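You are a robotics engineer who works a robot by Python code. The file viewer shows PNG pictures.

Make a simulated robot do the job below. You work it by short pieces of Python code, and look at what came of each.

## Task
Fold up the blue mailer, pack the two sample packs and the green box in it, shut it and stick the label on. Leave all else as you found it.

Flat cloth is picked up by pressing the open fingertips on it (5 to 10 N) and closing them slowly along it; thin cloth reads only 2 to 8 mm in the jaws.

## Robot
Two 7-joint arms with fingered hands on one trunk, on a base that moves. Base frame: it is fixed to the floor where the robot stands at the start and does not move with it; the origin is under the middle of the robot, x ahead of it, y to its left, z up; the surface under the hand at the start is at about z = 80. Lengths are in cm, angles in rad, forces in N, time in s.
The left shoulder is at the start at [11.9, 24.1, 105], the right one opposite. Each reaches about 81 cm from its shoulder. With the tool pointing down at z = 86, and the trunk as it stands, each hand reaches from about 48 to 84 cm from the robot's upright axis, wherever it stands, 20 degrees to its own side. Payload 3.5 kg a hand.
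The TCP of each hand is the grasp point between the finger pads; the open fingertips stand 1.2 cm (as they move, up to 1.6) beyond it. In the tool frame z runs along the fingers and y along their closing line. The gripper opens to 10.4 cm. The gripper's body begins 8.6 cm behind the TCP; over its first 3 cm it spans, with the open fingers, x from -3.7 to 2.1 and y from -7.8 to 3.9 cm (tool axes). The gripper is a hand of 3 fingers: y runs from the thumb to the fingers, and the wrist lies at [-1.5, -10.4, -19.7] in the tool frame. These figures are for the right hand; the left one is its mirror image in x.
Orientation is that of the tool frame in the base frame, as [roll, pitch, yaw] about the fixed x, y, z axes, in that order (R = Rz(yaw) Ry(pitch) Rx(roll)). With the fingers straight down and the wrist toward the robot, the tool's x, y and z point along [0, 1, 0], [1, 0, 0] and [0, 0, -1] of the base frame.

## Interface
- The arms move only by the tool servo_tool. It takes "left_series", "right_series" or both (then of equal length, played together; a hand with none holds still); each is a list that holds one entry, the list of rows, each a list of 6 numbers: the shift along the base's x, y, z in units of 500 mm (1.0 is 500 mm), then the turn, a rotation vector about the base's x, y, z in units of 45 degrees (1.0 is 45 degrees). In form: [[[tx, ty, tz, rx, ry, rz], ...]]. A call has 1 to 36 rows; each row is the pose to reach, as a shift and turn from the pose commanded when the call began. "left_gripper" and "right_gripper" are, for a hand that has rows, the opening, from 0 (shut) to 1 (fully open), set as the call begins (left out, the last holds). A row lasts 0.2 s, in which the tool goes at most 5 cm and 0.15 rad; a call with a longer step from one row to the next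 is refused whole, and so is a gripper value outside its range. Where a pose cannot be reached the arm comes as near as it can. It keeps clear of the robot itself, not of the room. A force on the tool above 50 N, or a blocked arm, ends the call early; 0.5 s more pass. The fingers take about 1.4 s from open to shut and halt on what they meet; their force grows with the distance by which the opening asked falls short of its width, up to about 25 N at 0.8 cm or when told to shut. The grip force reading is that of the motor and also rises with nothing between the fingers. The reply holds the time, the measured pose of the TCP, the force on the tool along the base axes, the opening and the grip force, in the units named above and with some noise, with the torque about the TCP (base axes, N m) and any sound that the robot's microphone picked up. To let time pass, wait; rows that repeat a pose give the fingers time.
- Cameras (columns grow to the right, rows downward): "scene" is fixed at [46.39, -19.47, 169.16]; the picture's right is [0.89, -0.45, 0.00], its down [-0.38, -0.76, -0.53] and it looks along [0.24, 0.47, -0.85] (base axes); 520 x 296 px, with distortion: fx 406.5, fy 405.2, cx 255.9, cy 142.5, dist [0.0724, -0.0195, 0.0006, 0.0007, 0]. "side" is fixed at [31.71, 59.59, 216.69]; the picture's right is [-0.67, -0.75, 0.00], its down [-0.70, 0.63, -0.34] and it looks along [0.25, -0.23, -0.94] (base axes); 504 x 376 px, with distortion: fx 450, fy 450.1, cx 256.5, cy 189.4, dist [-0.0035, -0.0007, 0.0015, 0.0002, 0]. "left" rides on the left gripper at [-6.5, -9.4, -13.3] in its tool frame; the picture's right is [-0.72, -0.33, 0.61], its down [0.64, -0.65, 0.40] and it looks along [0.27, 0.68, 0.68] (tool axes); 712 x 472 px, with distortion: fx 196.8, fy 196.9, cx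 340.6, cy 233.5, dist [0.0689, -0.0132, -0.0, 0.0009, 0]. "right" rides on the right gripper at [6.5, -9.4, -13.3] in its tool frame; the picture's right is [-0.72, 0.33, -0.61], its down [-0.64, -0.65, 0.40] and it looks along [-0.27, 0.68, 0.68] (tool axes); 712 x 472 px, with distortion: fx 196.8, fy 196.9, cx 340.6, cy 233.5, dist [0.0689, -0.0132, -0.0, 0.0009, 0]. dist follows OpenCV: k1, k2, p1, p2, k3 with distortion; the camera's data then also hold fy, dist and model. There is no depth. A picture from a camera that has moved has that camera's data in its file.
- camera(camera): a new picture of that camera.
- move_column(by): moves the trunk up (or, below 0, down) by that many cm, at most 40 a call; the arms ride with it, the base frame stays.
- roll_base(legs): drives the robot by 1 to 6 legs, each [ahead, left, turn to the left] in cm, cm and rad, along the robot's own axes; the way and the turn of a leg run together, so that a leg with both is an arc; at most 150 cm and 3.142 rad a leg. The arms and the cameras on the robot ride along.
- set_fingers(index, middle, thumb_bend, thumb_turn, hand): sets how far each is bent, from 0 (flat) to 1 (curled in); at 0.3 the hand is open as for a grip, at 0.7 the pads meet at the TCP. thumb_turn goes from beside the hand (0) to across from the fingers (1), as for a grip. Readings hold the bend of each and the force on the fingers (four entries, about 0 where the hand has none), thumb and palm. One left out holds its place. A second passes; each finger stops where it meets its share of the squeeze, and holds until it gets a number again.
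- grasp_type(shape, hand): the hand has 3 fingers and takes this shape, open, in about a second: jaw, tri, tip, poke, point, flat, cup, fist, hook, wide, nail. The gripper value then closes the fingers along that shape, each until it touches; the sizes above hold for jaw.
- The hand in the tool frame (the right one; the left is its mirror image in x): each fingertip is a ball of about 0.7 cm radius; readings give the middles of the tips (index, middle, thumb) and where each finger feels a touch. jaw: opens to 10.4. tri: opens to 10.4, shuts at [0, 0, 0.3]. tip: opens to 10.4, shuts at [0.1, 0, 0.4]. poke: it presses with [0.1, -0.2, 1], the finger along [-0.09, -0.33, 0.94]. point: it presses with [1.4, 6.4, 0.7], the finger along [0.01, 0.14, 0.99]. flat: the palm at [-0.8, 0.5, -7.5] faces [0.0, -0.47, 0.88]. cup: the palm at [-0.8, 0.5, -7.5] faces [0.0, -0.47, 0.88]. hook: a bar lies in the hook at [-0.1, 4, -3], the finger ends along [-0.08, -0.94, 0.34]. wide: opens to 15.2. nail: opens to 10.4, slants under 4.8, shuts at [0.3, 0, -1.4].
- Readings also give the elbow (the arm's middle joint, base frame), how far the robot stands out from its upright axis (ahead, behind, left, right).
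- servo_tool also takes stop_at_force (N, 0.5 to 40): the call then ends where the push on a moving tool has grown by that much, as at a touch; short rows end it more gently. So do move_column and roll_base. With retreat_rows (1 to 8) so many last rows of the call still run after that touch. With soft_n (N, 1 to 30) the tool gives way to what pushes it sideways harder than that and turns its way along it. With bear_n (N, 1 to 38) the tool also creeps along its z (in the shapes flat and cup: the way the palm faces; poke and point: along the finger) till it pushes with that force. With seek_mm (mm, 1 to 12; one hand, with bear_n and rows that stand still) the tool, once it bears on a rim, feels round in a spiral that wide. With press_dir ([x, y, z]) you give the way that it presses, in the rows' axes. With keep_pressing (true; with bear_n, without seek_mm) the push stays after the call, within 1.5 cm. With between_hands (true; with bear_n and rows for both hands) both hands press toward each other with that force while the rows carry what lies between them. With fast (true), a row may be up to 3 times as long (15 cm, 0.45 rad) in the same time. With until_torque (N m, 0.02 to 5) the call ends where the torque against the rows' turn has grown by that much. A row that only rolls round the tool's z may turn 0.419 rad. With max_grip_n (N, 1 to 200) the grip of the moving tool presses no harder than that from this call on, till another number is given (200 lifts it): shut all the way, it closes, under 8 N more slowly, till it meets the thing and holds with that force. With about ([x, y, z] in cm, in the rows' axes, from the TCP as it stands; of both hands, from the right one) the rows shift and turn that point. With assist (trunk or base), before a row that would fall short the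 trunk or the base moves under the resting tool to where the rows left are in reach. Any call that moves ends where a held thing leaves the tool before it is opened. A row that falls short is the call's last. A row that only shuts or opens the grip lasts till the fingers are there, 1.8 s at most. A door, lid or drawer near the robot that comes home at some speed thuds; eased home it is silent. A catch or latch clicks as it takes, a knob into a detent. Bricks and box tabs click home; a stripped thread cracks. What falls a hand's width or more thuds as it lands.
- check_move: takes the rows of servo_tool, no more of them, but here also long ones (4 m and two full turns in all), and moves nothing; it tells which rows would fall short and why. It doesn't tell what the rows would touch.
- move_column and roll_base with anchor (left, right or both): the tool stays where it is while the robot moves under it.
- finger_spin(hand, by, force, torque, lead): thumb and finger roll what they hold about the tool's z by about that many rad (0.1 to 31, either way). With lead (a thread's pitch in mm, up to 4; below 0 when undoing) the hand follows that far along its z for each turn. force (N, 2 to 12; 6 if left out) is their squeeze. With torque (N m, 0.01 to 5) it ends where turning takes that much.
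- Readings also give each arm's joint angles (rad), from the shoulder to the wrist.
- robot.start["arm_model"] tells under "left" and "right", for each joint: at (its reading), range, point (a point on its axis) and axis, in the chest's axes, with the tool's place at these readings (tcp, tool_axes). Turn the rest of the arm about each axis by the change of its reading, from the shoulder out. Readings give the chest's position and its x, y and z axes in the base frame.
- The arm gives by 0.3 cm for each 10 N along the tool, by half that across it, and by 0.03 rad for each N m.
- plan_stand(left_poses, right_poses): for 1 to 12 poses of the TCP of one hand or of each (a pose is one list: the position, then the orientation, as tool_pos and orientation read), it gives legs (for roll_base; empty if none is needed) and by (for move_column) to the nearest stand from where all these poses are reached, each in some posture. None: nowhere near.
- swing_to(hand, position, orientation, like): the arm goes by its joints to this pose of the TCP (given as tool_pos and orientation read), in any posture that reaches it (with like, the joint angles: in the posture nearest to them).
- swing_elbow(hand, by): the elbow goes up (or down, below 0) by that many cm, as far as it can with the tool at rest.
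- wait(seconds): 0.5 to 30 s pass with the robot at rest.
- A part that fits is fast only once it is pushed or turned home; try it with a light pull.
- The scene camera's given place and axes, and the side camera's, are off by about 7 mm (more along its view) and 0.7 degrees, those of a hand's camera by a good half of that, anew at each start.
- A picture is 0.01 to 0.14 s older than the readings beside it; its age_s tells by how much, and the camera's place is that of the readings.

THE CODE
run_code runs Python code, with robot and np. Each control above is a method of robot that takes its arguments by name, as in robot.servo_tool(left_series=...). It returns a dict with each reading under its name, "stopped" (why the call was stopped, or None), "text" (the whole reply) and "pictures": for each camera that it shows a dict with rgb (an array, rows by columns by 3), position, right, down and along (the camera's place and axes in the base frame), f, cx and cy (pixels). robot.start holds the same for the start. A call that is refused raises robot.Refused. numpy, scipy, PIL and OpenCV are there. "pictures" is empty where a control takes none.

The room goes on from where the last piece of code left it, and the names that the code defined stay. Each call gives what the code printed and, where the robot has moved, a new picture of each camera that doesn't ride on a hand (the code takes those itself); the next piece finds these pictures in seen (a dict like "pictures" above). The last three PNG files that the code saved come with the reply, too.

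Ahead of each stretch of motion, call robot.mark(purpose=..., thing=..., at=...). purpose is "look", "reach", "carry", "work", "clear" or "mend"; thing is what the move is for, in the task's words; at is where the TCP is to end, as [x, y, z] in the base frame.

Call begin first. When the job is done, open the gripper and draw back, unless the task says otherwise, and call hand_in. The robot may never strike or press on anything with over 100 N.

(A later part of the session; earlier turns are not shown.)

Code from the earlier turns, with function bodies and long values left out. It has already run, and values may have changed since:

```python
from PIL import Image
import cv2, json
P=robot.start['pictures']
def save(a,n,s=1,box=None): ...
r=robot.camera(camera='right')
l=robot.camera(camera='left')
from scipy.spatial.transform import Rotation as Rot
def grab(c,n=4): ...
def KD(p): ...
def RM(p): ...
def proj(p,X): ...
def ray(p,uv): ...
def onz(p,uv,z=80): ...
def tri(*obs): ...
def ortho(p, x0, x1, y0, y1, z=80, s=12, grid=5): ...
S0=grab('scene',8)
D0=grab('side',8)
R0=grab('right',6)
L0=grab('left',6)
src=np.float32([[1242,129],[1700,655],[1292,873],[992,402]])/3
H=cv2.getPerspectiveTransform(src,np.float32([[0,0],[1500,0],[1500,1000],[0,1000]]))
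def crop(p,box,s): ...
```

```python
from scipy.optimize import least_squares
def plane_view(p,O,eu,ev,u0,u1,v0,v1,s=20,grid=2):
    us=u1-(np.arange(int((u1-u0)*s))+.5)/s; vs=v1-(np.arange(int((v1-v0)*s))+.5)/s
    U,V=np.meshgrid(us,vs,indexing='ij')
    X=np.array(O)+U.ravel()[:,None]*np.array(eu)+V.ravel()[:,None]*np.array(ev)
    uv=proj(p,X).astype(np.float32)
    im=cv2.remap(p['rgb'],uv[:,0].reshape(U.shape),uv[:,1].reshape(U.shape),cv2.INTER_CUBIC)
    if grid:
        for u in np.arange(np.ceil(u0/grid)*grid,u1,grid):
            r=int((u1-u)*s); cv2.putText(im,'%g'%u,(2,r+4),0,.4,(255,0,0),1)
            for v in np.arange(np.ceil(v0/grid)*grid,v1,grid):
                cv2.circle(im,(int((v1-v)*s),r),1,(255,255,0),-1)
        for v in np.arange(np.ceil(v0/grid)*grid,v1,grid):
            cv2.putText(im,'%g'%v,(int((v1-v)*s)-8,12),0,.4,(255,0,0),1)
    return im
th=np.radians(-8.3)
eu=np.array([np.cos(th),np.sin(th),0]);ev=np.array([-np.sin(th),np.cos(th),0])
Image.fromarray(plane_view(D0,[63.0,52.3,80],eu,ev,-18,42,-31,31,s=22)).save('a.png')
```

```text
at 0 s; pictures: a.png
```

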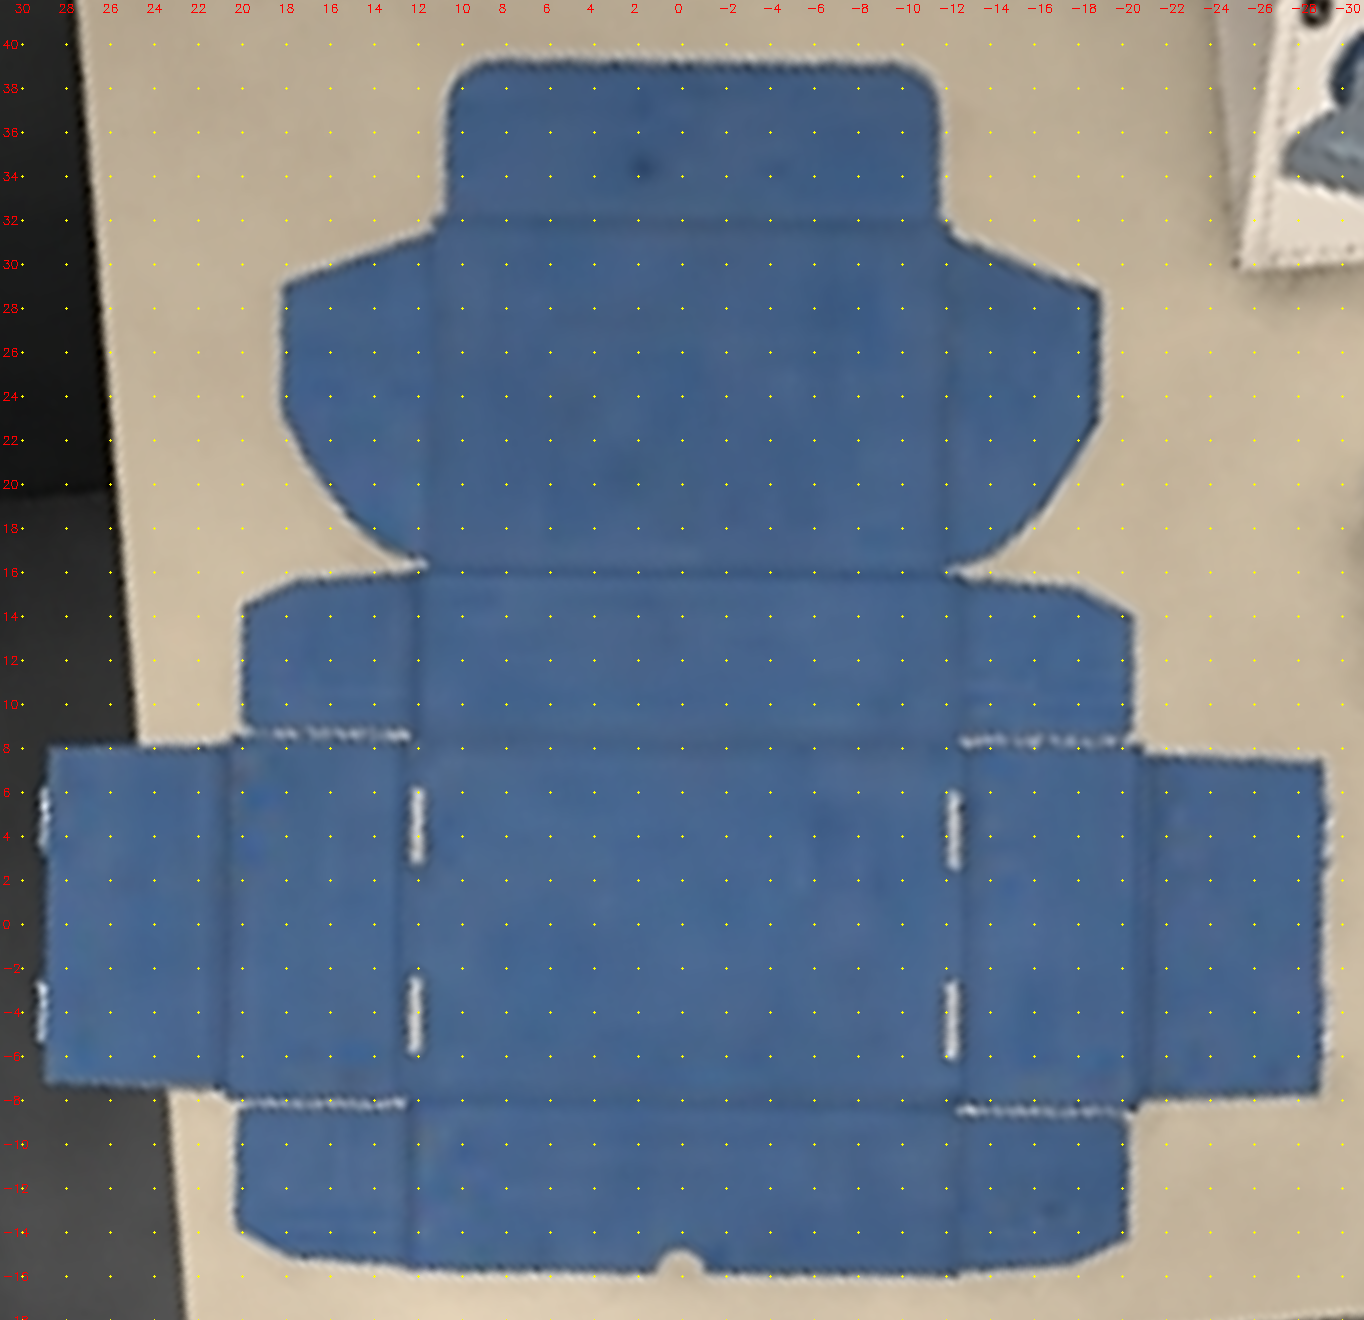

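```python
from scipy.ndimage import map_coordinates, gaussian_filter
DIM=dict(a=8.2,b=12.9,hf=7.65,bf=12.4,e=7.85,hs=7.6,sp=0.65,hi=7.75,ai=7.7,ld=16.0,bl=11.7,ht=7.25,bt=11.25,df=6.85)
HN=['F','B','FL','FR','BL','BR','SL','SR','PL','PR','IL','IR','LID','T','DL','DR']
def hingeT(pt,ax,ang):
    R=Rot.from_rotvec(np.array(ax,float)*np.radians(ang)).as_matrix(); T=np.eye(4); T[:3,:3]=R; T[:3,3]=np.array(pt)-R@np.array(pt,float); return T
def model(st,D=None):
    D=D or DIM; a,b,hf,bf,e,hs,sp,hi,ai,ld,bl,ht,bt,df=[D[k] for k in 'a b hf bf e hs sp hi ai ld bl ht bt df'.split()]
    g=lambda k: st.get(k,0.)
    T0=np.eye(4); T0[:3,:3]=Rot.from_euler('xyz',[g('rx'),g('ry'),g('th')],degrees=True).as_matrix(); T0[:3,3]=[st['x'],st['y'],st['z']]
    T={'base':T0}; P={'base':[(-a,-b),(-a,b),(a,b),(a,-b)]}
    for n,s in(('F',-1),('B',1)):
        T[n]=T0@hingeT([s*a,0,0],[0,-s,0],g(n)); P[n]=[(s*a,-bf),(s*a,bf),(s*(a+hf),bf),(s*(a+hf),-bf)]
        for m,t in(('L',1),('R',-1)):
            T[n+m]=T[n]@hingeT([0,t*bf,0],[t,0,0],g(n+m))
            P[n+m]=[(s*(a+.3),t*bf),(s*(a+.3),t*(bf+e)),(s*(a+hf-1.65),t*(bf+e)),(s*(a+hf-.5),t*(bf+e-2.4)),(s*(a+hf-.15),t*bf)]
    for m,t in(('L',1),('R',-1)):
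        T['S'+m]=T0@hingeT([0,t*b,0],[t,0,0],g('S'+m)); P['S'+m]=[(-a+.05,t*b),(-a+.05,t*(b+hs)),(a-.05,t*(b+hs)),(a-.05,t*b)]
        T['P'+m]=T['S'+m]@hingeT([0,t*(b+hs),0],[t,0,0],g('P'+m)); P['P'+m]=[(-a+.2,t*(b+hs)),(-a+.2,t*(b+hs+sp)),(a-.2,t*(b+hs+sp)),(a-.2,t*(b+hs))]
        T['I'+m]=T['P'+m]@hingeT([0,t*(b+hs+sp),0],[t,0,0],g('I'+m)); P['I'+m]=[(-ai-.15,t*(b+hs+sp)),(-ai+.15,t*(b+hs+sp+hi)),(ai-.15,t*(b+hs+sp+hi)),(ai+.15,t*(b+hs+sp))]
    u=a+hf
    T['LID']=T['B']@hingeT([u,0,0],[0,-1,0],g('LID')); P['LID']=[(u,-bl),(u,bl),(u+ld,bl),(u+ld,-bl)]
    w=u+ld
    T['T']=T['LID']@hingeT([w,0,0],[0,-1,0],g('T')); P['T']=[(w,-bt),(w,bt),(w+ht-1.6,bt),(w+ht-.5,bt-.5),(w+ht,bt-1.6),(w+ht,-bt+1.6),(w+ht-.5,-bt+.5),(w+ht-1.6,-bt)]
    for m,t in(('L',1),('R',-1)):
        T['D'+m]=T['LID']@hingeT([0,t*bl,0],[t,0,0],g('D'+m)); P['D'+m]=[(u+.4,t*bl),(u+1.1,t*(bl+2.1)),(u+3.0,t*(bl+4.2)),(u+7.2,t*(bl+df)),(u+13.0,t*(bl+df)),(w-.5,t*bl)]
    W={k:(np.c_[np.array(P[k]),np.zeros(len(P[k])),np.ones(len(P[k]))]@T[k].T)[:,:3] for k in P}
    return W,T
def overlay(p,st,box=None,s=3,only=None,extra=None):
    box=box or (0,0,p['rgb'].shape[1],p['rgb'].shape[0]); im=crop(p,box,s).copy()
    f=lambda X:((proj(p,X)+.5-np.array(box[:2]))*s-.5)
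    if st is not None:
        W,T=model(st)
        for k,Q in W.items():
            if only and k not in only: continue
            pts=np.vstack([np.linspace(Q[i],Q[(i+1)%len(Q)],8) for i in range(len(Q))]); uv=f(pts)
            for i in range(len(uv)-1):
                if abs(uv[i:i+2]).max()<5000: cv2.line(im,tuple((uv[i]*16).astype(int)),tuple((uv[i+1]*16).astype(int)),(255,60,30),1,cv2.LINE_AA,4)
    if extra is not None:
        for q in f(extra):
            if abs(q).max()<5000: cv2.circle(im,tuple(q.astype(int)),3,(0,255,0),-1)
    return im
def corr(p,c):
    q=dict(p); M=RM(p); dR=Rot.from_rotvec(np.radians(c[3:6])).as_matrix()
    q['position']=np.array(p['position'])+np.array(c[:3])@M; M2=dR@M; q['right'],q['down'],q['along']=M2; return q
OUT=[('F',2)]+[(k,i) for k in('FL','FR','BL','BR') for i in(1,2,3)]+[(k,i) for k in('IL','IR') for i in(0,2)]+[('T',1),('T',4),('T',7)]+[(k,i) for k in('DL','DR') for i in(3,4)]
def samples(st,D,edges,n=7):
    W,T=model(st,D); X=[];Tn=[]
    for k,i in edges:
        A,B=W[k][i],W[k][(i+1)%len(W[k])]
        if k[0]=='I' and i==1: ts=[.03,.07,.4,.5,.6,.93,.97]
        elif k=='F': ts=[.08,.2,.35,.62,.7,.8,.92]
        else: ts=np.linspace(.18,.82,n)
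        for t in ts: X.append(A+(B-A)*t); Tn.append((B-A)/np.linalg.norm(B-A))
    return np.array(X),np.array(Tn)
OUT+= [('IL',1),('IR',1)]
def findedges(p,X,Tn,rng=5):
    g=p['rgb'].astype(float); lum=g[...,0]*.6+g[...,1]*.4; blue=(g[...,2]-g[...,0])/(g.sum(2)+1)
    uv=proj(p,X); t=proj(p,X+.1*Tn)-uv; t/=np.linalg.norm(t,axis=1)[:,None]+1e-9; n=np.c_[-t[:,1],t[:,0]]
    ss=np.arange(-rng,rng+.01,.25); out=[]
    for i in range(len(X)):
        if not(6<uv[i,0]<g.shape[1]-6 and 6<uv[i,1]<g.shape[0]-6): continue
        pts=uv[i]+ss[:,None]*n[i]
        pr=np.mean([map_coordinates(lum,[(pts+k*t[i])[:,1],(pts+k*t[i])[:,0]],order=1) for k in(-1,0,1)],0)
        bl=map_coordinates(blue,[pts[:,1],pts[:,0]],order=1)
        if not((bl[0]>.12 and bl[-1]<-.03) or (bl[-1]>.12 and bl[0]<-.03)): continue
        d=np.abs(np.gradient(gaussian_filter(pr,2))); j=d.argmax()
        if d[j]<3 or j<2 or j>len(d)-3: continue
        w=d[j-2:j+3]; dj=np.polyfit(np.arange(-2,3),w,2); s=ss[j]+.25*np.clip(-dj[1]/(2*dj[0]),-1,1)
        out.append((i,uv[i]+s*n[i],n[i]))
    return out
ST=dict(x=63.0,y=52.15,z=80.2,th=-8.6)
cams={'scene':S0,'side':D0,'right':R0,'left':L0}
CC={k:np.zeros(6) for k in cams}
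sig={'scene':[.4,.4,.7,.4,.4,.4],'side':[.4,.4,.7,.4,.4,.4],'right':[.25]*3+[.3]*3,'left':[.25]*3+[.3]*3}
# corner ties between the fixed cameras
ties=[{'scene':(1242/3-.33,129/3-.33),'side':(564/3-.33,191/3-.33)},{'scene':(992/3-.33,402/3-.33),'side':(676/3-.33,418/3-.33)},{'scene':(1292/3-.33,873/3-.33),'side':(958/3-.33,224/3-.33)},{'scene':(310/3-.33,158/3-.33),'side':(544/3-.33,1083/3-.33)}]
ties[0]['right']=(603/1.6,48/1.6); ties[1]['right']=(482/1.6,203/1.6); ties[1]['left']=(601/1.6,(891-755)/1.6)
dk=['a','hf','e','hi','ai','ht','bt','df','ld']; hk=['F','FL','FR','BL','BR','SL','SR','IL','IR','LID','T','DL','DR']
def unpack(x):
    st=dict(x=x[0],y=x[1],z=x[2],th=x[3]); D=dict(DIM); i=4
    for k in dk: D[k]=DIM[k]+x[i]; i+=1
    for k in hk: st[k]=x[i]; i+=1
    cc={}
    for k in cams: cc[k]=x[i:i+6]; i+=6
    return st,D,cc
x=np.r_[63,52.15,80.2,-8.6,np.zeros(len(dk)+len(hk)+24)]
for it,rng in enumerate([10,8,5,4,4]):
    st,D,cc=unpack(x); X,Tn=samples(st,D,OUT); E={k:findedges(corr(cams[k],cc[k]),X,Tn,rng) for k in cams}
    def res(x):
        st,D,cc=unpack(x); X,Tn=samples(st,D,OUT); r=[]; C={k:corr(cams[k],cc[k]) for k in cams}
        for k in cams:
            uv=proj(C[k],X); r+=[(uv[i]-q)@n/.4 for i,q,n in E[k]]; r+=list(cc[k]/sig[k])
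        for t in ties:
            Y,_=tri(*[(C[k],t[k]) for k in t])
            for k in t: r+=list((proj(C[k],Y)[0]-t[k])/.7)
        r+=list(x[4:4+len(dk)]/.3)+list(x[4+len(dk):4+len(dk)+len(hk)]/3)+[(x[2]-80.2)/.5]
        return np.array(r)
    o=least_squares(res,x,loss='soft_l1',f_scale=2); x=o.x
    print({k:len(E[k]) for k in E},np.sqrt(np.mean(o.fun**2)))
st,D,cc=unpack(x); print({k:round(v,2) for k,v in st.items()},{k:round(v,2) for k,v in D.items()},cc)
Image.fromarray(overlay(corr(R0,cc['right']),st,(0,0,310,200),4)).save('a.png')
Image.fromarray(overlay(corr(S0,cc['scene']),st,(110,0,360,200),4)).save('b.png')
```

```text
{'scene': 170, 'side': 156, 'right': 72, 'left': 101} 1.0504841835022725
{'scene': 172, 'side': 158, 'right': 80, 'left': 108} 0.9409345757823435
{'scene': 165, 'side': 160, 'right': 88, 'left': 112} 0.39495634688932285
{'scene': 177, 'side': 162, 'right': 92, 'left': 113} 0.39231045868150927
{'scene': 177, 'side': 162, 'right': 92, 'left': 113} 0.39018830186958003
{'x': np.float64(63.41), 'y': np.float64(52.25), 'z': np.float64(80.0), 'th': np.float64(-8.7), 'F': np.float64(0.49), 'FL': np.float64(0.69), 'FR': np.float64(0.63), 'BL': np.float64(-0.16), 'BR': np.float64(-0.17), 'SL': np.float64(0.03), 'SR': np.float64(0.09), 'IL': np.float64(0.44), 'IR': np.float64(0.53), 'LID': np.float64(-0.58), 'T': np.float64(-0.03), 'DL': np.float64(0.14), 'DR': np.float64(-0.13)} {'a': np.float64(8.21), 'b': 12.9, 'hf': np.float64(7.65), 'bf': 12.4, 'e': np.float64(7.81), 'hs': 7.6, 'sp': 0.65, 'hi': np.float64(7.73), 'ai': np.float64(7.73), 'ld': np.float64(15.93), 'bl': 11.7, 'ht': np.float64(7.37), 'bt': np.float64(11.27), 'df': np.float64(6.87)} {'scene': array([-0.2 , -0.41,  0.43,  0.71, -0.03,  0.2 ]), 'side': array([-0.2 , -0.06,  0.48, -0.06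,  0.1 ,  0.21]), 'right': array([-0.01,  0.02, -0.65,  0.22,  0.26, -0.04]), 'left': array([ 0.31, -0.28,  0.2 ,  0.67, -0.22, -0.32])}
at 0 s; pictures: a.png, b.png
```

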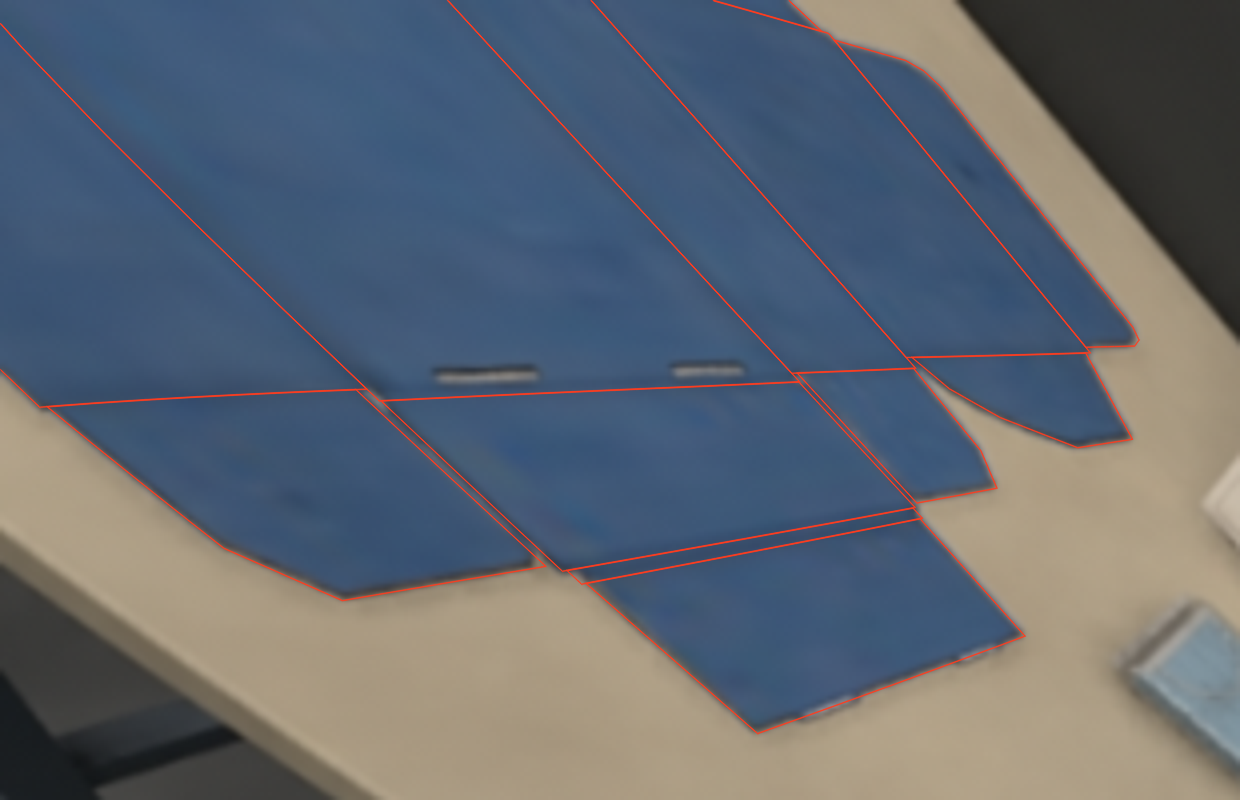

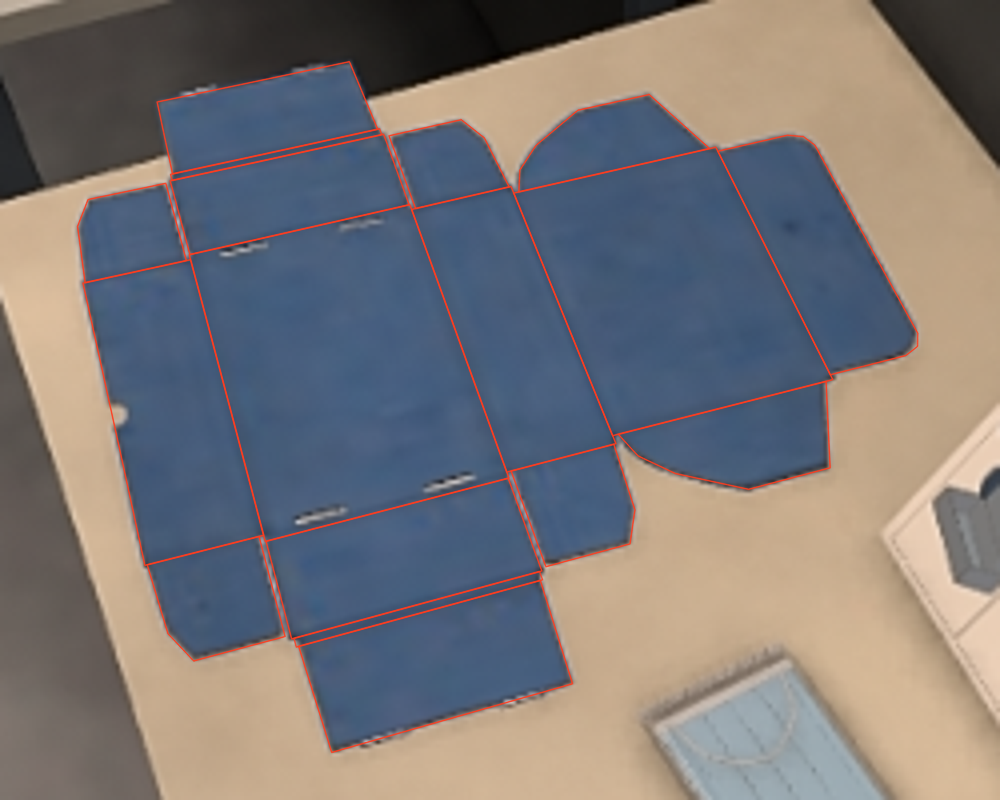

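```python
DIM.update({k:float(v) for k,v in D.items()}); CC=cc; ST=dict(x=63.41,y=52.25,z=80.1,th=-8.7)
def G(c,n=3): return corr(grab(c,n),CC[c])
S0c,D0c,R0c,L0c=[corr(cams[k],CC[k]) for k in('scene','side','right','left')]
f3=lambda u,v:((u+.5)/3-.5,(v+.5)/3-.5)
print('table corners side',onz(D0c,[f3(544,1083),f3(166,529),f3(1200,556),f3(900,795)],79.9))
print('table corners scene',onz(S0c,[f3(310,158),f3(860,3),f3(537,885)],79.9))
print('foot',onz(D0c,[f3(610,1043),f3(652,1030)],2), 'left cam foot',onz(L0c,[(672/1.6,(1280-755)/1.6)],1))
print('neighbour',onz(D0c,[f3(8,645),f3(305,1125)],80),onz(S0c,[f3(255,35)],80),tri((S0c,f3(253,33)),(L0c,(360/1.6,(1358-755)/1.6))))
print('base rim',onz(D0c,[f3(1068,905),f3(1190,775),f3(1200,1110)],15))
Image.fromarray(np.hstack([ortho(D0c,45,85,-20,25,z=82,s=17),ortho(S0c,45,85,-20,25,z=82,s=17)])).save('a.png')
Image.fromarray(np.hstack([crop(R0,(385,305,485,425),7),crop(D0,(395,60,485,180),7)])).save('b.png')
Image.fromarray(crop(L0,(380,0,640,100),6)).save('c.png')
```

```text
table corners side [[ 44.47  77.19  79.9 ]
 [115.93  73.09  79.9 ]
 [ 39.3   -8.64  79.9 ]
 [ 41.98  33.32  79.9 ]]
table corners scene [[ 44.69  77.12  79.9 ]
 [103.66  73.18  79.9 ]
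 [ 40.07   3.59  79.9 ]]
foot [[49.43 76.37  2.  ]
 [46.68 70.48  2.  ]] left cam foot [[47.29 70.36  1.  ]]
neighbour [[115.8   92.75  80.  ]
 [ 56.4   96.18  80.  ]] [[44.49 96.25 80.  ]] (array([44.38, 97.76, 79.1 ]), [np.float64(0.02), np.float64(0.02)])
base rim [[ 18.89  13.53  15.  ]
 [ 20.04 -13.87  15.  ]
 [-12.55  19.74  15.  ]]
at 0 s; pictures: a.png, b.png, c.png
```

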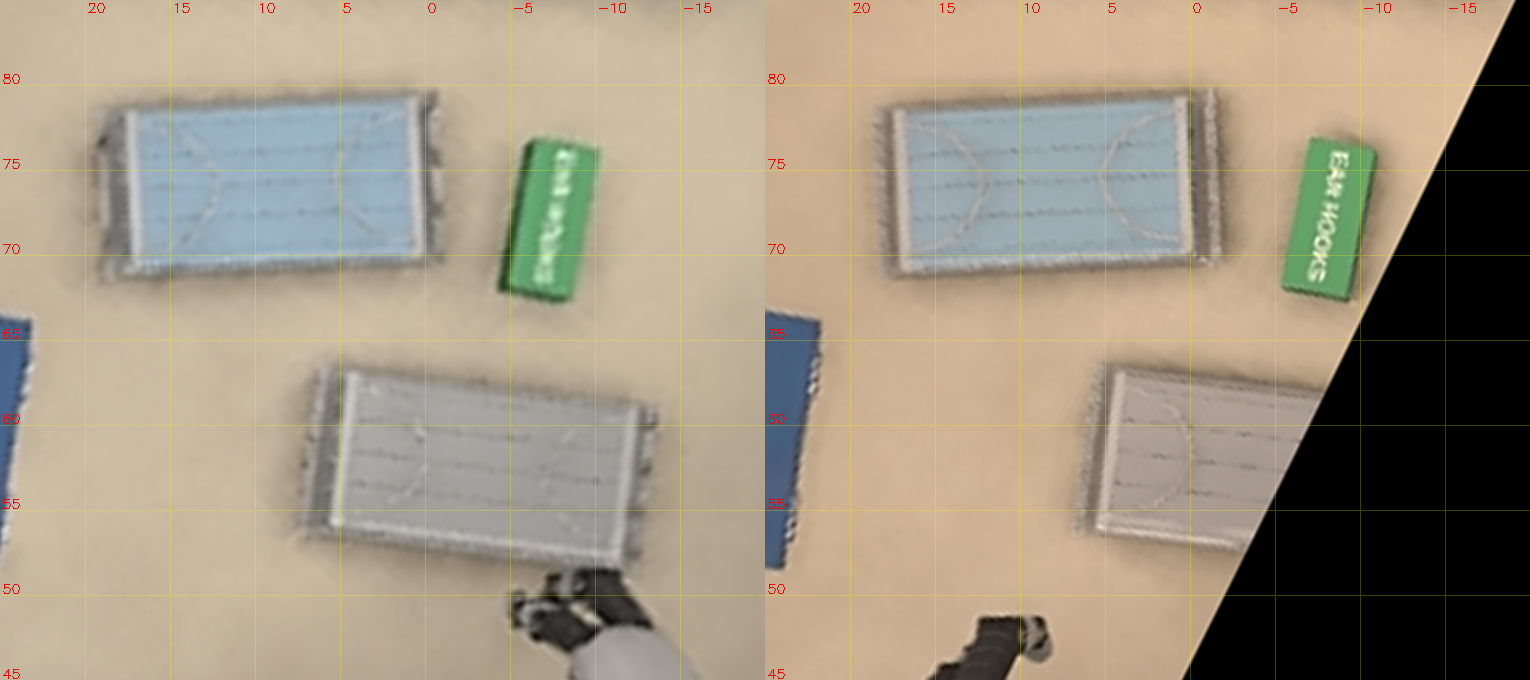

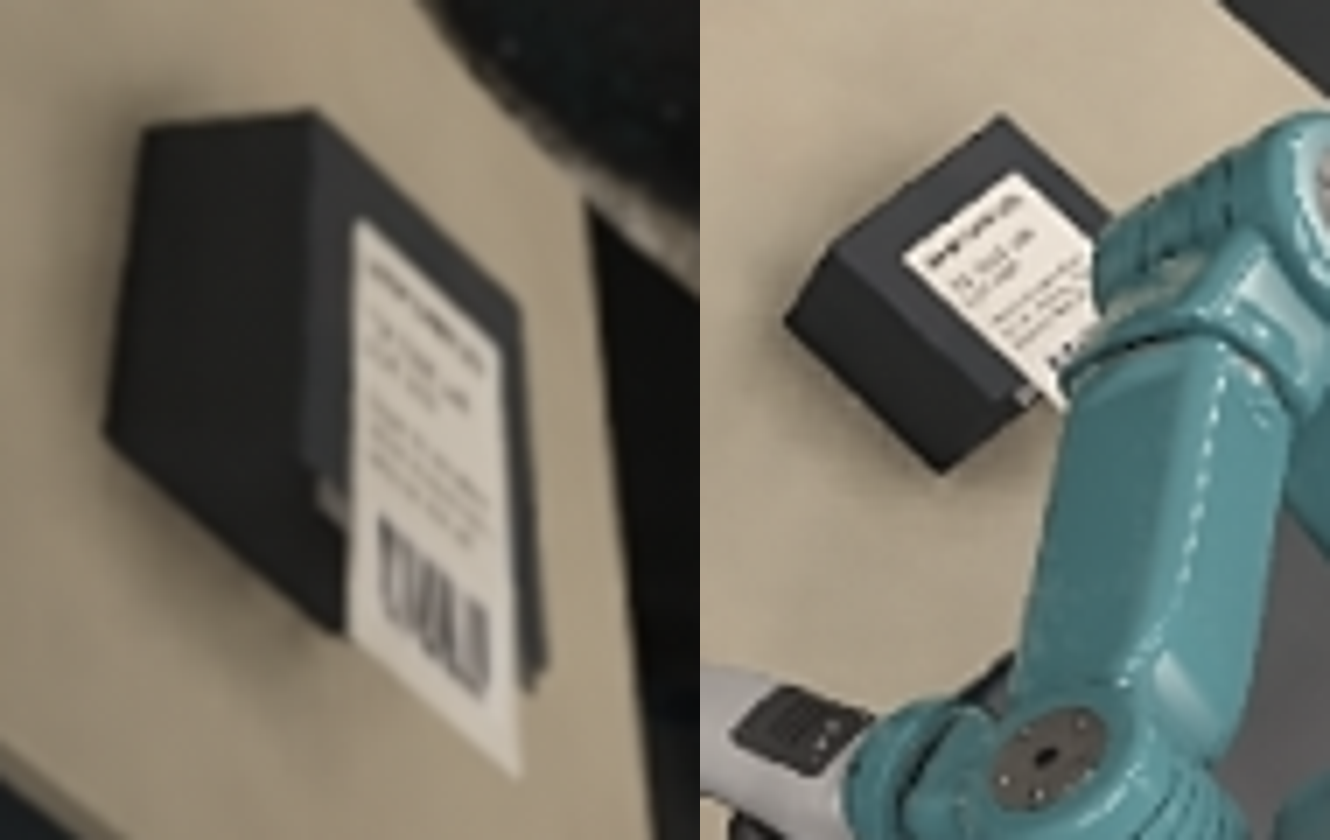

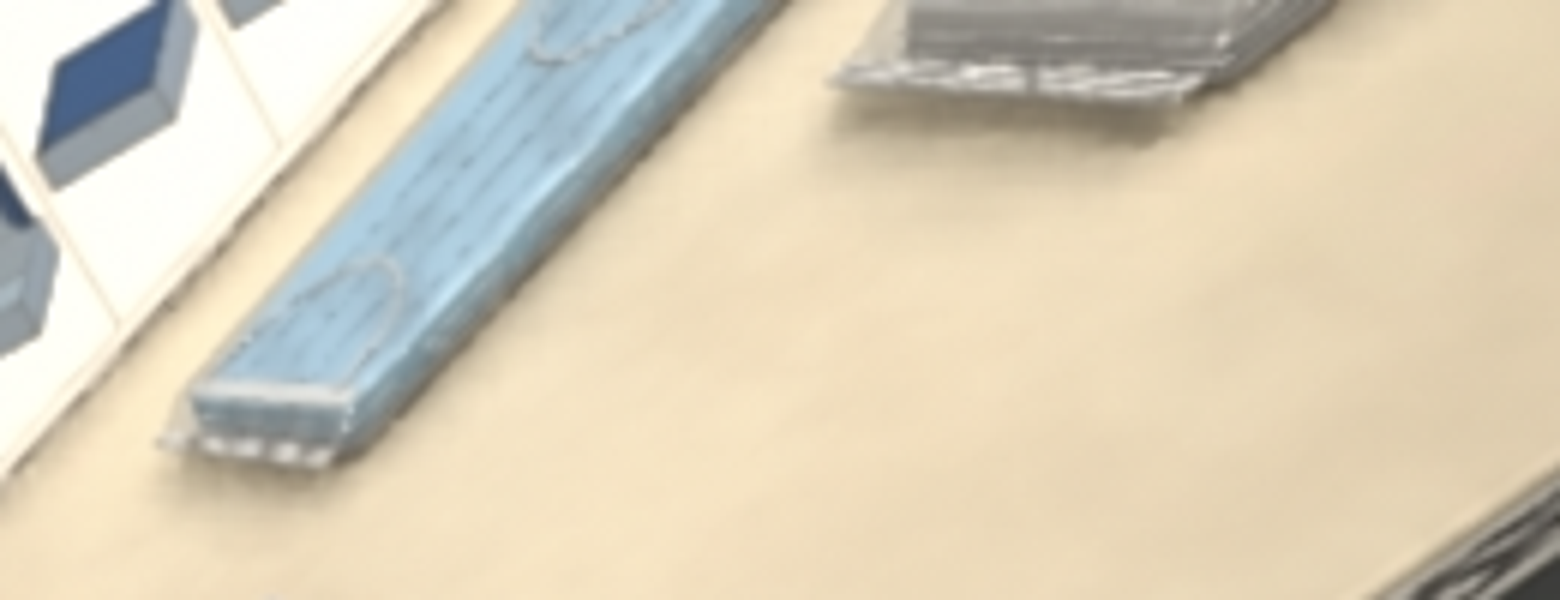

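```python
RD=robot.start
def Rof(o): return Rot.from_euler('xyz',o).as_matrix()
def pose(h,r=None):
    r=r or RD; return np.array(r[h+'_tool_pos'],float),Rof(r[h+'_orientation'])
pl,Rl=pose('left'); pr,Rr=pose('right')
A=plane_view(S0c,pl+Rl@[-1.2,0,0],-Rl[:,2],-Rl[:,1],-3,24,-10,18,s=26,grid=2)
B=plane_view(S0c,pr+Rr@[-1.6,0,0],-Rr[:,2],-Rr[:,1],-3,24,-10,18,s=26,grid=2)
Image.fromarray(np.hstack([A,B])).save('a.png')
A=plane_view(L0c,pl+Rl@[-1.2,0,0],-Rl[:,2],-Rl[:,1],-3,24,-10,18,s=26,grid=2)
B=plane_view(D0c,pr+Rr@[1.2,0,0],-Rr[:,2],-Rr[:,1],-3,24,-10,18,s=26,grid=2)
Image.fromarray(np.hstack([A,B])).save('b.png')
AM=robot.start['arm_model']
def fk(h,q,full=False):
    m=AM[h]; T=np.eye(4); pts=[];axs=[]
    for i in range(7):
        p=np.array(m['point'][i]);a=np.array(m['axis'][i]);a=a/np.linalg.norm(a)
        pts.append(T[:3,:3]@p+T[:3,3]);axs.append(T[:3,:3]@a)
        T=T@hingeT(p,a,np.degrees(q[i]-m['at'][i]))
    p=T[:3,:3]@np.array(m['tcp'])+T[:3,3];R=T[:3,:3]@np.array(m['tool_axes']).T
    return (p,R,np.array(pts),np.array(axs)) if full else (p,R)
def chest(r=None):
    r=r or RD; return np.array(r['chest position'],float),np.array(r['chest axes'],float).T
c,Cx=chest()
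for h in('left','right'):
    p,R,pts,axs=fk(h,RD[h+'_joint angles'],True); print(c+Cx@p,(c+pts@Cx.T))
print(robot.plan_stand(left_poses=[[70,88,82,3.14,0,0]],right_poses=[[52,50,82,3.14,0,3.14]]))
print(robot.check_move(right_series=[[[0.2,0.5,-0.3,0,0,2]]]))
```

```text
[33.58 48.69 96.55] [[ 12.03  17.4  105.09]
 [ 12.03  24.1  105.09]
 [ 10.22  31.91 100.9 ]
 [  7.54  51.56  93.1 ]
 [ 12.88  53.04 100.64]
 [ 23.15  50.19 116.28]
 [ 26.46  50.19 111.89]]
[ 40.9    3.51 102.3 ] [[ 12.03 -17.3  105.09]
 [ 12.03 -24.   105.09]
 [ 20.61 -24.6  107.91]
 [ 40.48 -23.31 115.48]
 [ 38.92 -14.56 118.42]
 [ 30.49   2.   122.04]
 [ 33.8    2.   117.65]]
{'stopped': None, 'text': 'legs: [[15.0, 52.5, 0.0]]\nby: -10.0', 'legs': [[15.0, 52.5, 0.0]], 'by': -10.0, 'pictures': {}}
{'stopped': None, 'text': 'right hand would fall short: row 1 (row 1: joint 7 at its end (1 is at the shoulder); short by 5.4 cm and 0.279 rad; no clear posture reaches the last pose from here; it does with the base 10.0 cm ahead and 0.0 to the left; it does with the tool turned by [0.192, -0.192, 0.0] rad about the base axes; with assist the robot looks for a place from which the rows are in reach)\nright fingertips at the last pose, as now bent (base frame): [[50.2, 34.3, 87.0], [51.9, 34.4, 86.9], [50.8, 22.6, 87.1]]', 'right hand would fall short': 'row 1 (row 1: joint 7 at its end (1 is at the shoulder); short by 5.4 cm and 0.279 rad; no clear posture reaches the last pose from here; it does with the base 10.0 cm ahead and 0.0 to the left; it does with the tool turned by [0.192, -0.192, 0.0] rad about the base axes; with assist the robot looks for a place from which the rows are in reach)', 'right fingertips at the last pose, as now bent (base frame)': [[50.2, 34.3, 87.0], [51.9, 34.4, 86.9], [50.8, 22.6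, 87.1]], 'pictures': {}}
at 0 s; pictures: scene, side, a.png, b.png
```

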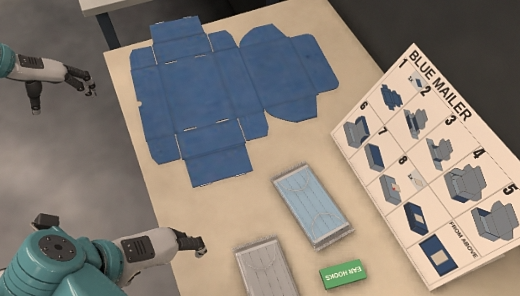

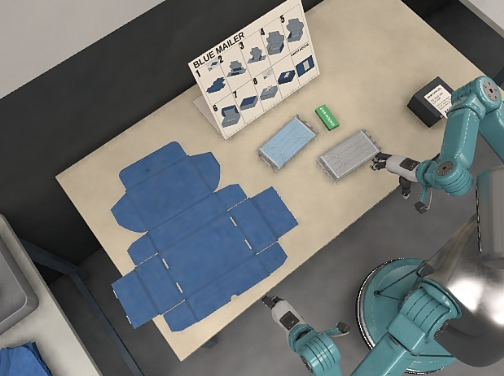

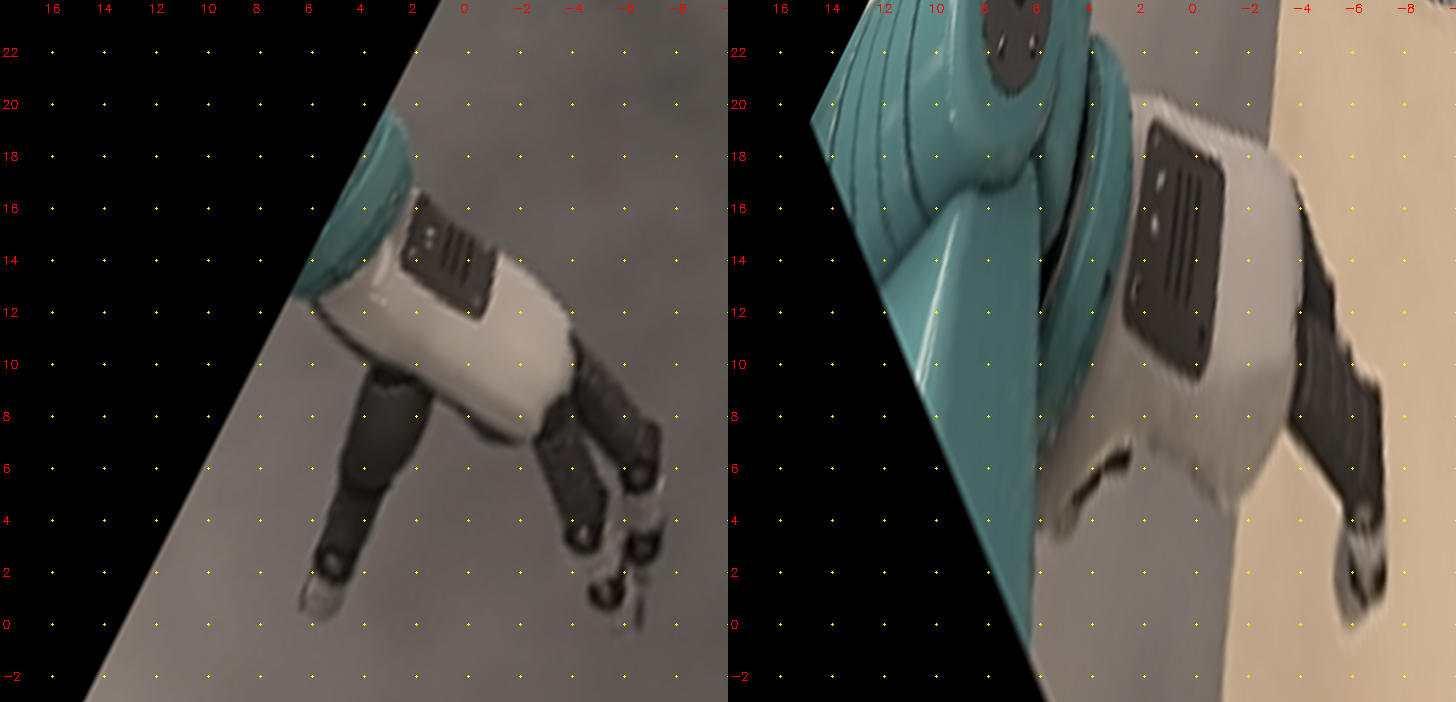

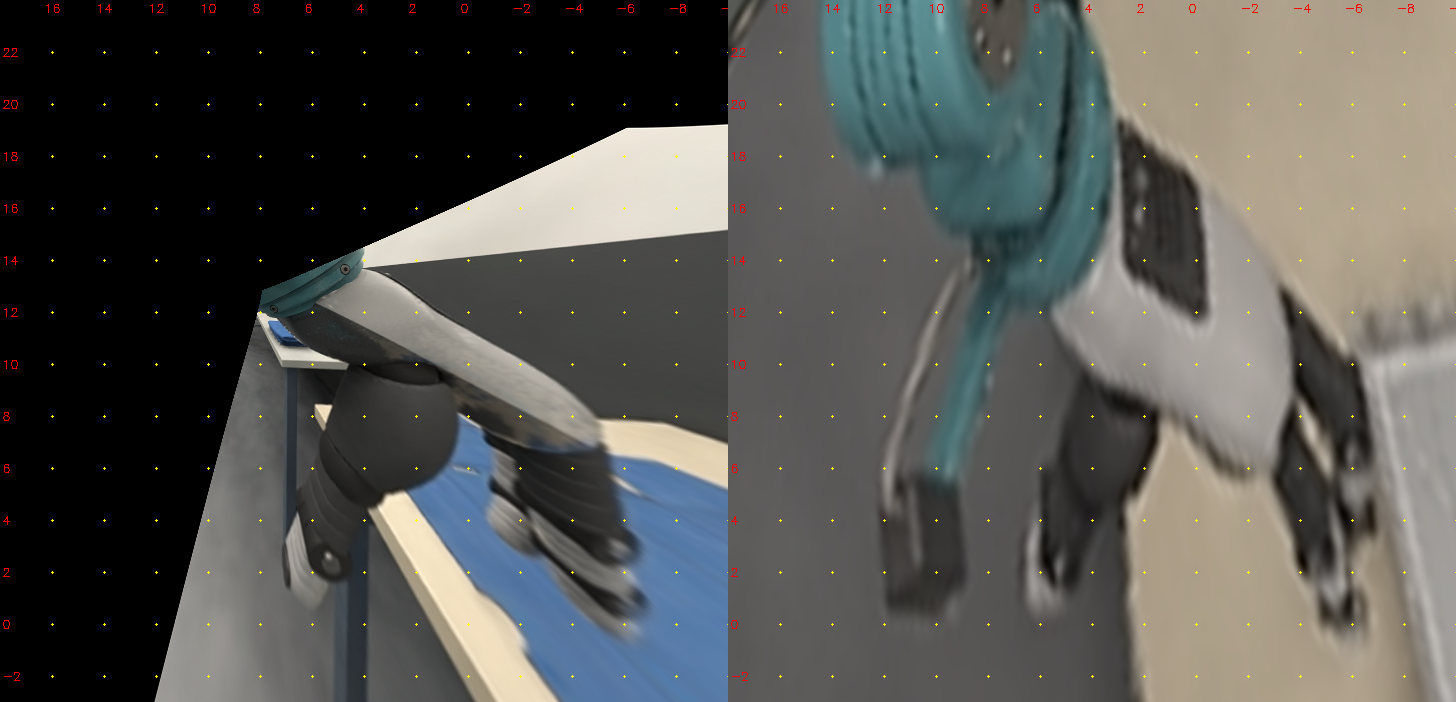

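```python
def rodr(a,t):
    K=np.array([[0,-a[2],a[1]],[a[2],0,-a[0]],[-a[1],a[0],0]]); return np.eye(3)+np.sin(t)*K+(1-np.cos(t))*K@K
ARM={}
for h in('left','right'):
    m=AM[h]; A=np.array(m['axis']);A/=np.linalg.norm(A,axis=1)[:,None]
    u_,s_,v_=np.linalg.svd(np.array(m['tool_axes']).T)
    ARM[h]=dict(P=np.array(m['point']),A=A,at=np.array(m['at']),lo=np.array(m['range'])[:,0],hi=np.array(m['range'])[:,1],tcp=np.array(m['tcp']),R=u_@v_)
def fk(h,q):
    m=ARM[h];R=np.eye(3);t=np.zeros(3);pts=np.zeros((7,3));axs=np.zeros((7,3))
    for i in range(7):
        pts[i]=R@m['P'][i]+t;axs[i]=R@m['A'][i];R=R@rodr(m['A'][i],q[i]-m['at'][i]);t=pts[i]-R@m['P'][i]
    return R@m['tcp']+t,R@m['R'],pts,axs
def ik(h,p,R,q0,it=60):
    m=ARM[h];q=np.array(q0,float);mid=(m['lo']+m['hi'])/2;hw=(m['hi']-m['lo'])/2
    for k in range(it):
        pp,RR,pts,axs=fk(h,q); e=np.r_[(p-pp)/20,Rot.from_matrix(R@RR.T).as_rotvec()]
        J=np.vstack([np.cross(axs,pp-pts).T/20,axs.T]); Ji=J.T@np.linalg.inv(J@J.T+1e-3*np.eye(6))
        z=(q-mid)/hw; dn=-(z**5)/hw*.6 if k<it-6 else 0*z
        dq=Ji@e+(np.eye(7)-np.linalg.pinv(J)@J)@dn; dq*=min(1,.35/(abs(dq).max()+1e-9)); q=np.clip(q+dq,m['lo'],m['hi'])
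        if abs(dq).max()<2e-3: break
    pp,RR,pts,axs=fk(h,q); err=np.linalg.norm(p-pp)+20*Rot.from_matrix(R@RR.T).magnitude()
    return q,err,np.minimum(q-m['lo'],m['hi']-q).min(),pts
def Rz(d): return Rot.from_euler('z',d,degrees=True).as_matrix()
R00=np.array([[0,1,0],[1,0,0],[0,0,-1.]]).T
def HR(az,tilt=0,roll=0):
    # az: heading of the tool's y; tilt>0 swings the fingers forward and up; roll about the heading
    return Rz(az)@Rot.from_euler('x',roll,degrees=True).as_matrix()@Rot.from_euler('y',-tilt,degrees=True).as_matrix()@R00
C0,CX0=chest(robot.start)
def stand_chest(x,y,hd,dz=0): return np.array([x,y,dz])+Rz(hd)@C0,Rz(hd)@CX0
def reach(h,p,R,ch,q0): return ik(h,ch[1].T@(p-ch[0]),ch[1].T@R,q0)
def bx(u,v,w=0,st=None):
    st=st or ST; return np.array([st['x'],st['y'],st['z']])+Rz(st['th'])@np.array([u,v,w],float)
SC=dict(x=49.4,y=62.8,z=80.1,th=-3.5)
FT=np.array([0,10.6,-1.9])
def tp(pt,R,off): return pt-R@np.array(off,float),R
KP={'R0':('right',*tp(bx(1,-2,.7),HR(65),FT)),'R1':('right',*tp(bx(1,-2,.7,SC),HR(70),FT)),
'Lf0':('left',*tp(bx(-14,6,-1,SC),HR(-45,5),FT)),'Lf1':('left',*tp(bx(-4,6,6,SC),HR(-45,0),FT)),
'Lb0':('left',*tp(bx(24,16,-1,SC),HR(-70,10),FT)),'Lb1':('left',*tp(bx(2,9,10,SC),HR(-90,0),FT)),
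'Ls0':('left',*tp(bx(-5,26,-1,SC),HR(-50,5),FT)),'Ls1':('left',bx(0,12.5,3,SC),HR(-93.5)),
'Rs0':('right',*tp(bx(-6,-26,-1,SC),HR(35,5),FT)),'Rs1':('right',bx(0,-12.5,3,SC),HR(86.5))}
seed={'left':[.6,.9,.6,1.6,.6,-1.2,.3],'right':[.6,.9,-.6,1.6,-.6,1.2,-.3]}
for stand in [(0,62,0),(-5,65,0),(0,70,-10),(-5,75,-15),(0,80,-20),(5,66,0),(-5,85,-25)]:
  for dz in(0,12):
    ch=stand_chest(*stand,dz); o=[]
    for k,(h,p,R) in KP.items():
        q,e,mg,pts=reach(h,p,R,ch,seed[h]); o.append('%s %s'%(k,('%.2f'%mg if e<.5 else 'X%.0f'%e)))
    print(stand,dz,' '.join(o))
```

```text
(0, 62, 0) 0 R0 0.49 R1 0.00 Lf0 X29 Lf1 X7 Lb0 0.09 Lb1 0.62 Ls0 0.30 Ls1 0.70 Rs0 X3 Rs1 0.39
(0, 62, 0) 12 R0 0.69 R1 0.16 Lf0 0.01 Lf1 0.02 Lb0 X5 Lb1 0.73 Ls0 0.54 Ls1 0.80 Rs0 0.23 Rs1 0.52
(-5, 65, 0) 0 R0 0.72 R1 0.15 Lf0 X15 Lf1 0.07 Lb0 X6 Lb1 0.61 Ls0 0.38 Ls1 0.70 Rs0 0.13 Rs1 0.61
(-5, 65, 0) 12 R0 0.94 R1 0.05 Lf0 0.10 Lf1 0.19 Lb0 X10 Lb1 0.71 Ls0 0.61 Ls1 0.78 Rs0 0.39 Rs1 0.76
(0, 70, -10) 0 R0 0.79 R1 0.25 Lf0 X39 Lf1 X14 Lb0 0.77 Lb1 0.57 Ls0 0.06 Ls1 0.54 Rs0 0.20 Rs1 0.68
(0, 70, -10) 12 R0 0.93 R1 0.42 Lf0 X1 Lf1 X4 Lb0 0.48 Lb1 0.62 Ls0 0.32 Ls1 0.66 Rs0 0.45 Rs1 0.81
(-5, 75, -15) 0 R0 X1 R1 0.58 Lf0 X19 Lf1 X4 Lb0 0.69 Lb1 0.69 Ls0 0.07 Ls1 0.72 Rs0 0.40 Rs1 0.75
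(-5, 75, -15) 12 R0 X4 R1 0.77 Lf0 0.06 Lf1 0.07 Lb0 X3 Lb1 0.77 Ls0 0.34 Ls1 0.83 Rs0 0.70 Rs1 0.84
(0, 80, -20) 0 R0 0.22 R1 0.66 Lf0 X19 Lf1 X11 Lb0 0.87 Lb1 0.44 Ls0 X10 Ls1 0.47 Rs0 0.60 Rs1 0.73
(0, 80, -20) 12 R0 X3 R1 0.85 Lf0 0.06 Lf1 X2 Lb0 0.92 Lb1 0.49 Ls0 0.14 Ls1 0.59 Rs0 0.83 Rs1 0.81
(5, 66, 0) 0 R0 0.48 R1 0.00 Lf0 X47 Lf1 X17 Lb0 0.76 Lb1 0.53 Ls0 0.07 Ls1 0.49 Rs0 X2 Rs1 0.36
(5, 66, 0) 12 R0 0.68 R1 0.38 Lf0 X2 Lf1 X7 Lb0 0.60 Lb1 0.58 Ls0 0.34 Ls1 0.61 Rs0 0.25 Rs1 0.48
(-5, 85, -25) 0 R0 X9 R1 0.80 Lf0 X10 Lf1 X1 Lb0 0.86 Lb1 0.62 Ls0 X7 Ls1 0.67 Rs0 0.79 Rs1 0.49
(-5, 85, -25) 12 R0 X12 R1 0.73 Lf0 0.14 Lf1 0.12 Lb0 0.60 Lb1 0.66 Ls0 0.18 Ls1 0.79 Rs0 1.11 Rs1 0.10
at 0 s; pictures: none, as the robot has not moved
```

```python
def mg(h,pr_,ch,q0=None):
    q,e,m_,pts=reach(h,*pr_,ch,seed[h] if q0 is None else q0); return ('%.2f(j%d)'%(m_,1+np.minimum(q-ARM[h]['lo'],ARM[h]['hi']-q).argmin()) if e<.5 else 'X%.0f'%e)
for stand in [(-8,68,-10),(-10,70,-15),(-8,64,-10),(-12,66,-20)]:
    ch=stand_chest(*stand); print(stand,'R0',mg(*KP['R0'][:1],KP['R0'][1:],ch),'R1',mg('right',KP['R1'][1:],ch),'R1 az85',mg('right',tp(bx(1,-2,.7,SC),HR(85),FT),ch),'Lb0',[mg('left',tp(bx(20.5,15,-1,SC),HR(az,5),FT),ch) for az in(-60,-75)],'Ls0',mg('left',KP['Ls0'][1:],ch),'Rs0',mg('right',KP['Rs0'][1:],ch))
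    for az in(-45,-55,-65,-75):
        print('  ',az,[(t,mg('left',tp(bx(-14,9,-1,SC),HR(az,t),FT),ch),mg('left',tp(bx(-4,9,6,SC),HR(az,t),FT),ch)) for t in(0,15,30,45)])
```

```text
(-8, 68, -10) R0 0.15(j4) R1 0.43(j7) R1 az85 0.85(j6) Lb0 ['0.81(j6)', 'X2'] Ls0 0.33(j4) Rs0 0.37(j4)
   -45 [(0, 'X18', '0.03(j4)'), (15, 'X13', 'X2'), (30, '0.00(j4)', '0.04(j4)'), (45, '0.25(j4)', '0.21(j4)')]
   -55 [(0, 'X10', '0.14(j4)'), (15, 'X6', '0.10(j4)'), (30, '0.09(j4)', '0.17(j4)'), (45, '0.33(j4)', '0.34(j4)')]
   -65 [(0, 'X3', '0.27(j4)'), (15, '0.03(j4)', '0.26(j4)'), (30, '0.21(j4)', '0.34(j4)'), (45, '0.44(j4)', '0.49(j4)')]
   -75 [(0, '0.08(j4)', '0.42(j4)'), (15, '0.17(j4)', '0.43(j4)'), (30, '0.34(j4)', '0.52(j4)'), (45, '0.56(j4)', '0.67(j4)')]
(-10, 70, -15) R0 X5 R1 0.61(j7) R1 az85 0.63(j2) Lb0 ['0.81(j6)', 'X2'] Ls0 0.32(j4) Rs0 0.13(j7)
   -45 [(0, 'X17', '0.03(j4)'), (15, 'X13', 'X2'), (30, '0.00(j4)', '0.04(j4)'), (45, '0.25(j4)', '0.22(j4)')]
   -55 [(0, 'X10', '0.15(j4)'), (15, 'X6', '0.10(j4)'), (30, '0.09(j4)', '0.18(j4)'), (45, '0.33(j4)', '0.34(j4)')]
   -65 [(0, 'X3', '0.28(j4)'), (15, '0.03(j4)', '0.26(j4)'), (30, '0.20(j4)', '0.34(j4)'), (45, '0.43(j4)', '0.50(j4)')]
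   -75 [(0, '0.08(j4)', '0.43(j4)'), (15, '0.17(j4)', '0.44(j4)'), (30, '0.34(j4)', '0.52(j4)'), (45, '0.56(j4)', '0.67(j4)')]
(-8, 64, -10) R0 0.42(j4) R1 0.32(j7) R1 az85 0.79(j2) Lb0 ['0.77(j6)', 'X3'] Ls0 0.43(j4) Rs0 0.28(j4)
   -45 [(0, 'X17', '0.03(j4)'), (15, 'X10', 'X1'), (30, '0.03(j4)', '0.06(j4)'), (45, '0.28(j4)', '0.24(j4)')]
   -55 [(0, 'X9', '0.15(j4)'), (15, 'X3', '0.13(j4)'), (30, '0.14(j4)', '0.21(j4)'), (45, '0.37(j4)', '0.38(j4)')]
   -65 [(0, 'X1', '0.29(j4)'), (15, '0.08(j4)', '0.30(j4)'), (30, '0.26(j4)', '0.39(j4)'), (45, '0.49(j4)', '0.54(j4)')]
   -75 [(0, '0.11(j4)', '0.45(j4)'), (15, '0.23(j4)', '0.48(j4)'), (30, '0.40(j4)', '0.57(j4)'), (45, '0.62(j4)', '0.73(j4)')]
(-12, 66, -20) R0 X10 R1 0.51(j2) R1 az85 X1 Lb0 ['0.75(j6)', 'X4'] Ls0 0.48(j4) Rs0 X9
   -45 [(0, 'X14', '0.05(j4)'), (15, 'X9', '0.01(j4)'), (30, '0.05(j4)', '0.09(j4)'), (45, '0.30(j4)', '0.26(j4)')]
   -55 [(0, 'X6', '0.18(j4)'), (15, 'X1', '0.16(j4)'), (30, '0.16(j4)', '0.25(j4)'), (45, '0.40(j4)', '0.41(j4)')]
   -65 [(0, '0.01(j4)', '0.32(j4)'), (15, '0.11(j4)', '0.33(j4)'), (30, '0.29(j4)', '0.42(j4)'), (45, '0.52(j4)', '0.58(j4)')]
   -75 [(0, '0.14(j4)', '0.48(j4)'), (15, '0.26(j4)', '0.51(j4)'), (30, '0.43(j4)', '0.61(j4)'), (45, '0.65(j4)', '0.74(j6)')]
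at 0 s; pictures: none, as the robot has not moved
```

```python
A=ortho(D0c,-50,90,-30,130,z=0,s=4.5,grid=10);B=ortho(R0c,-50,90,-30,130,z=0,s=4.5,grid=10)
Image.fromarray(np.hstack([A,B])).save('a.png')
Image.fromarray(np.hstack([ortho(D0c,30,120,70,130,z=80,s=8,grid=10),ortho(L0c,30,120,70,130,z=80,s=8,grid=10)])).save('b.png')
```

```text
at 0 s; pictures: a.png, b.png
```

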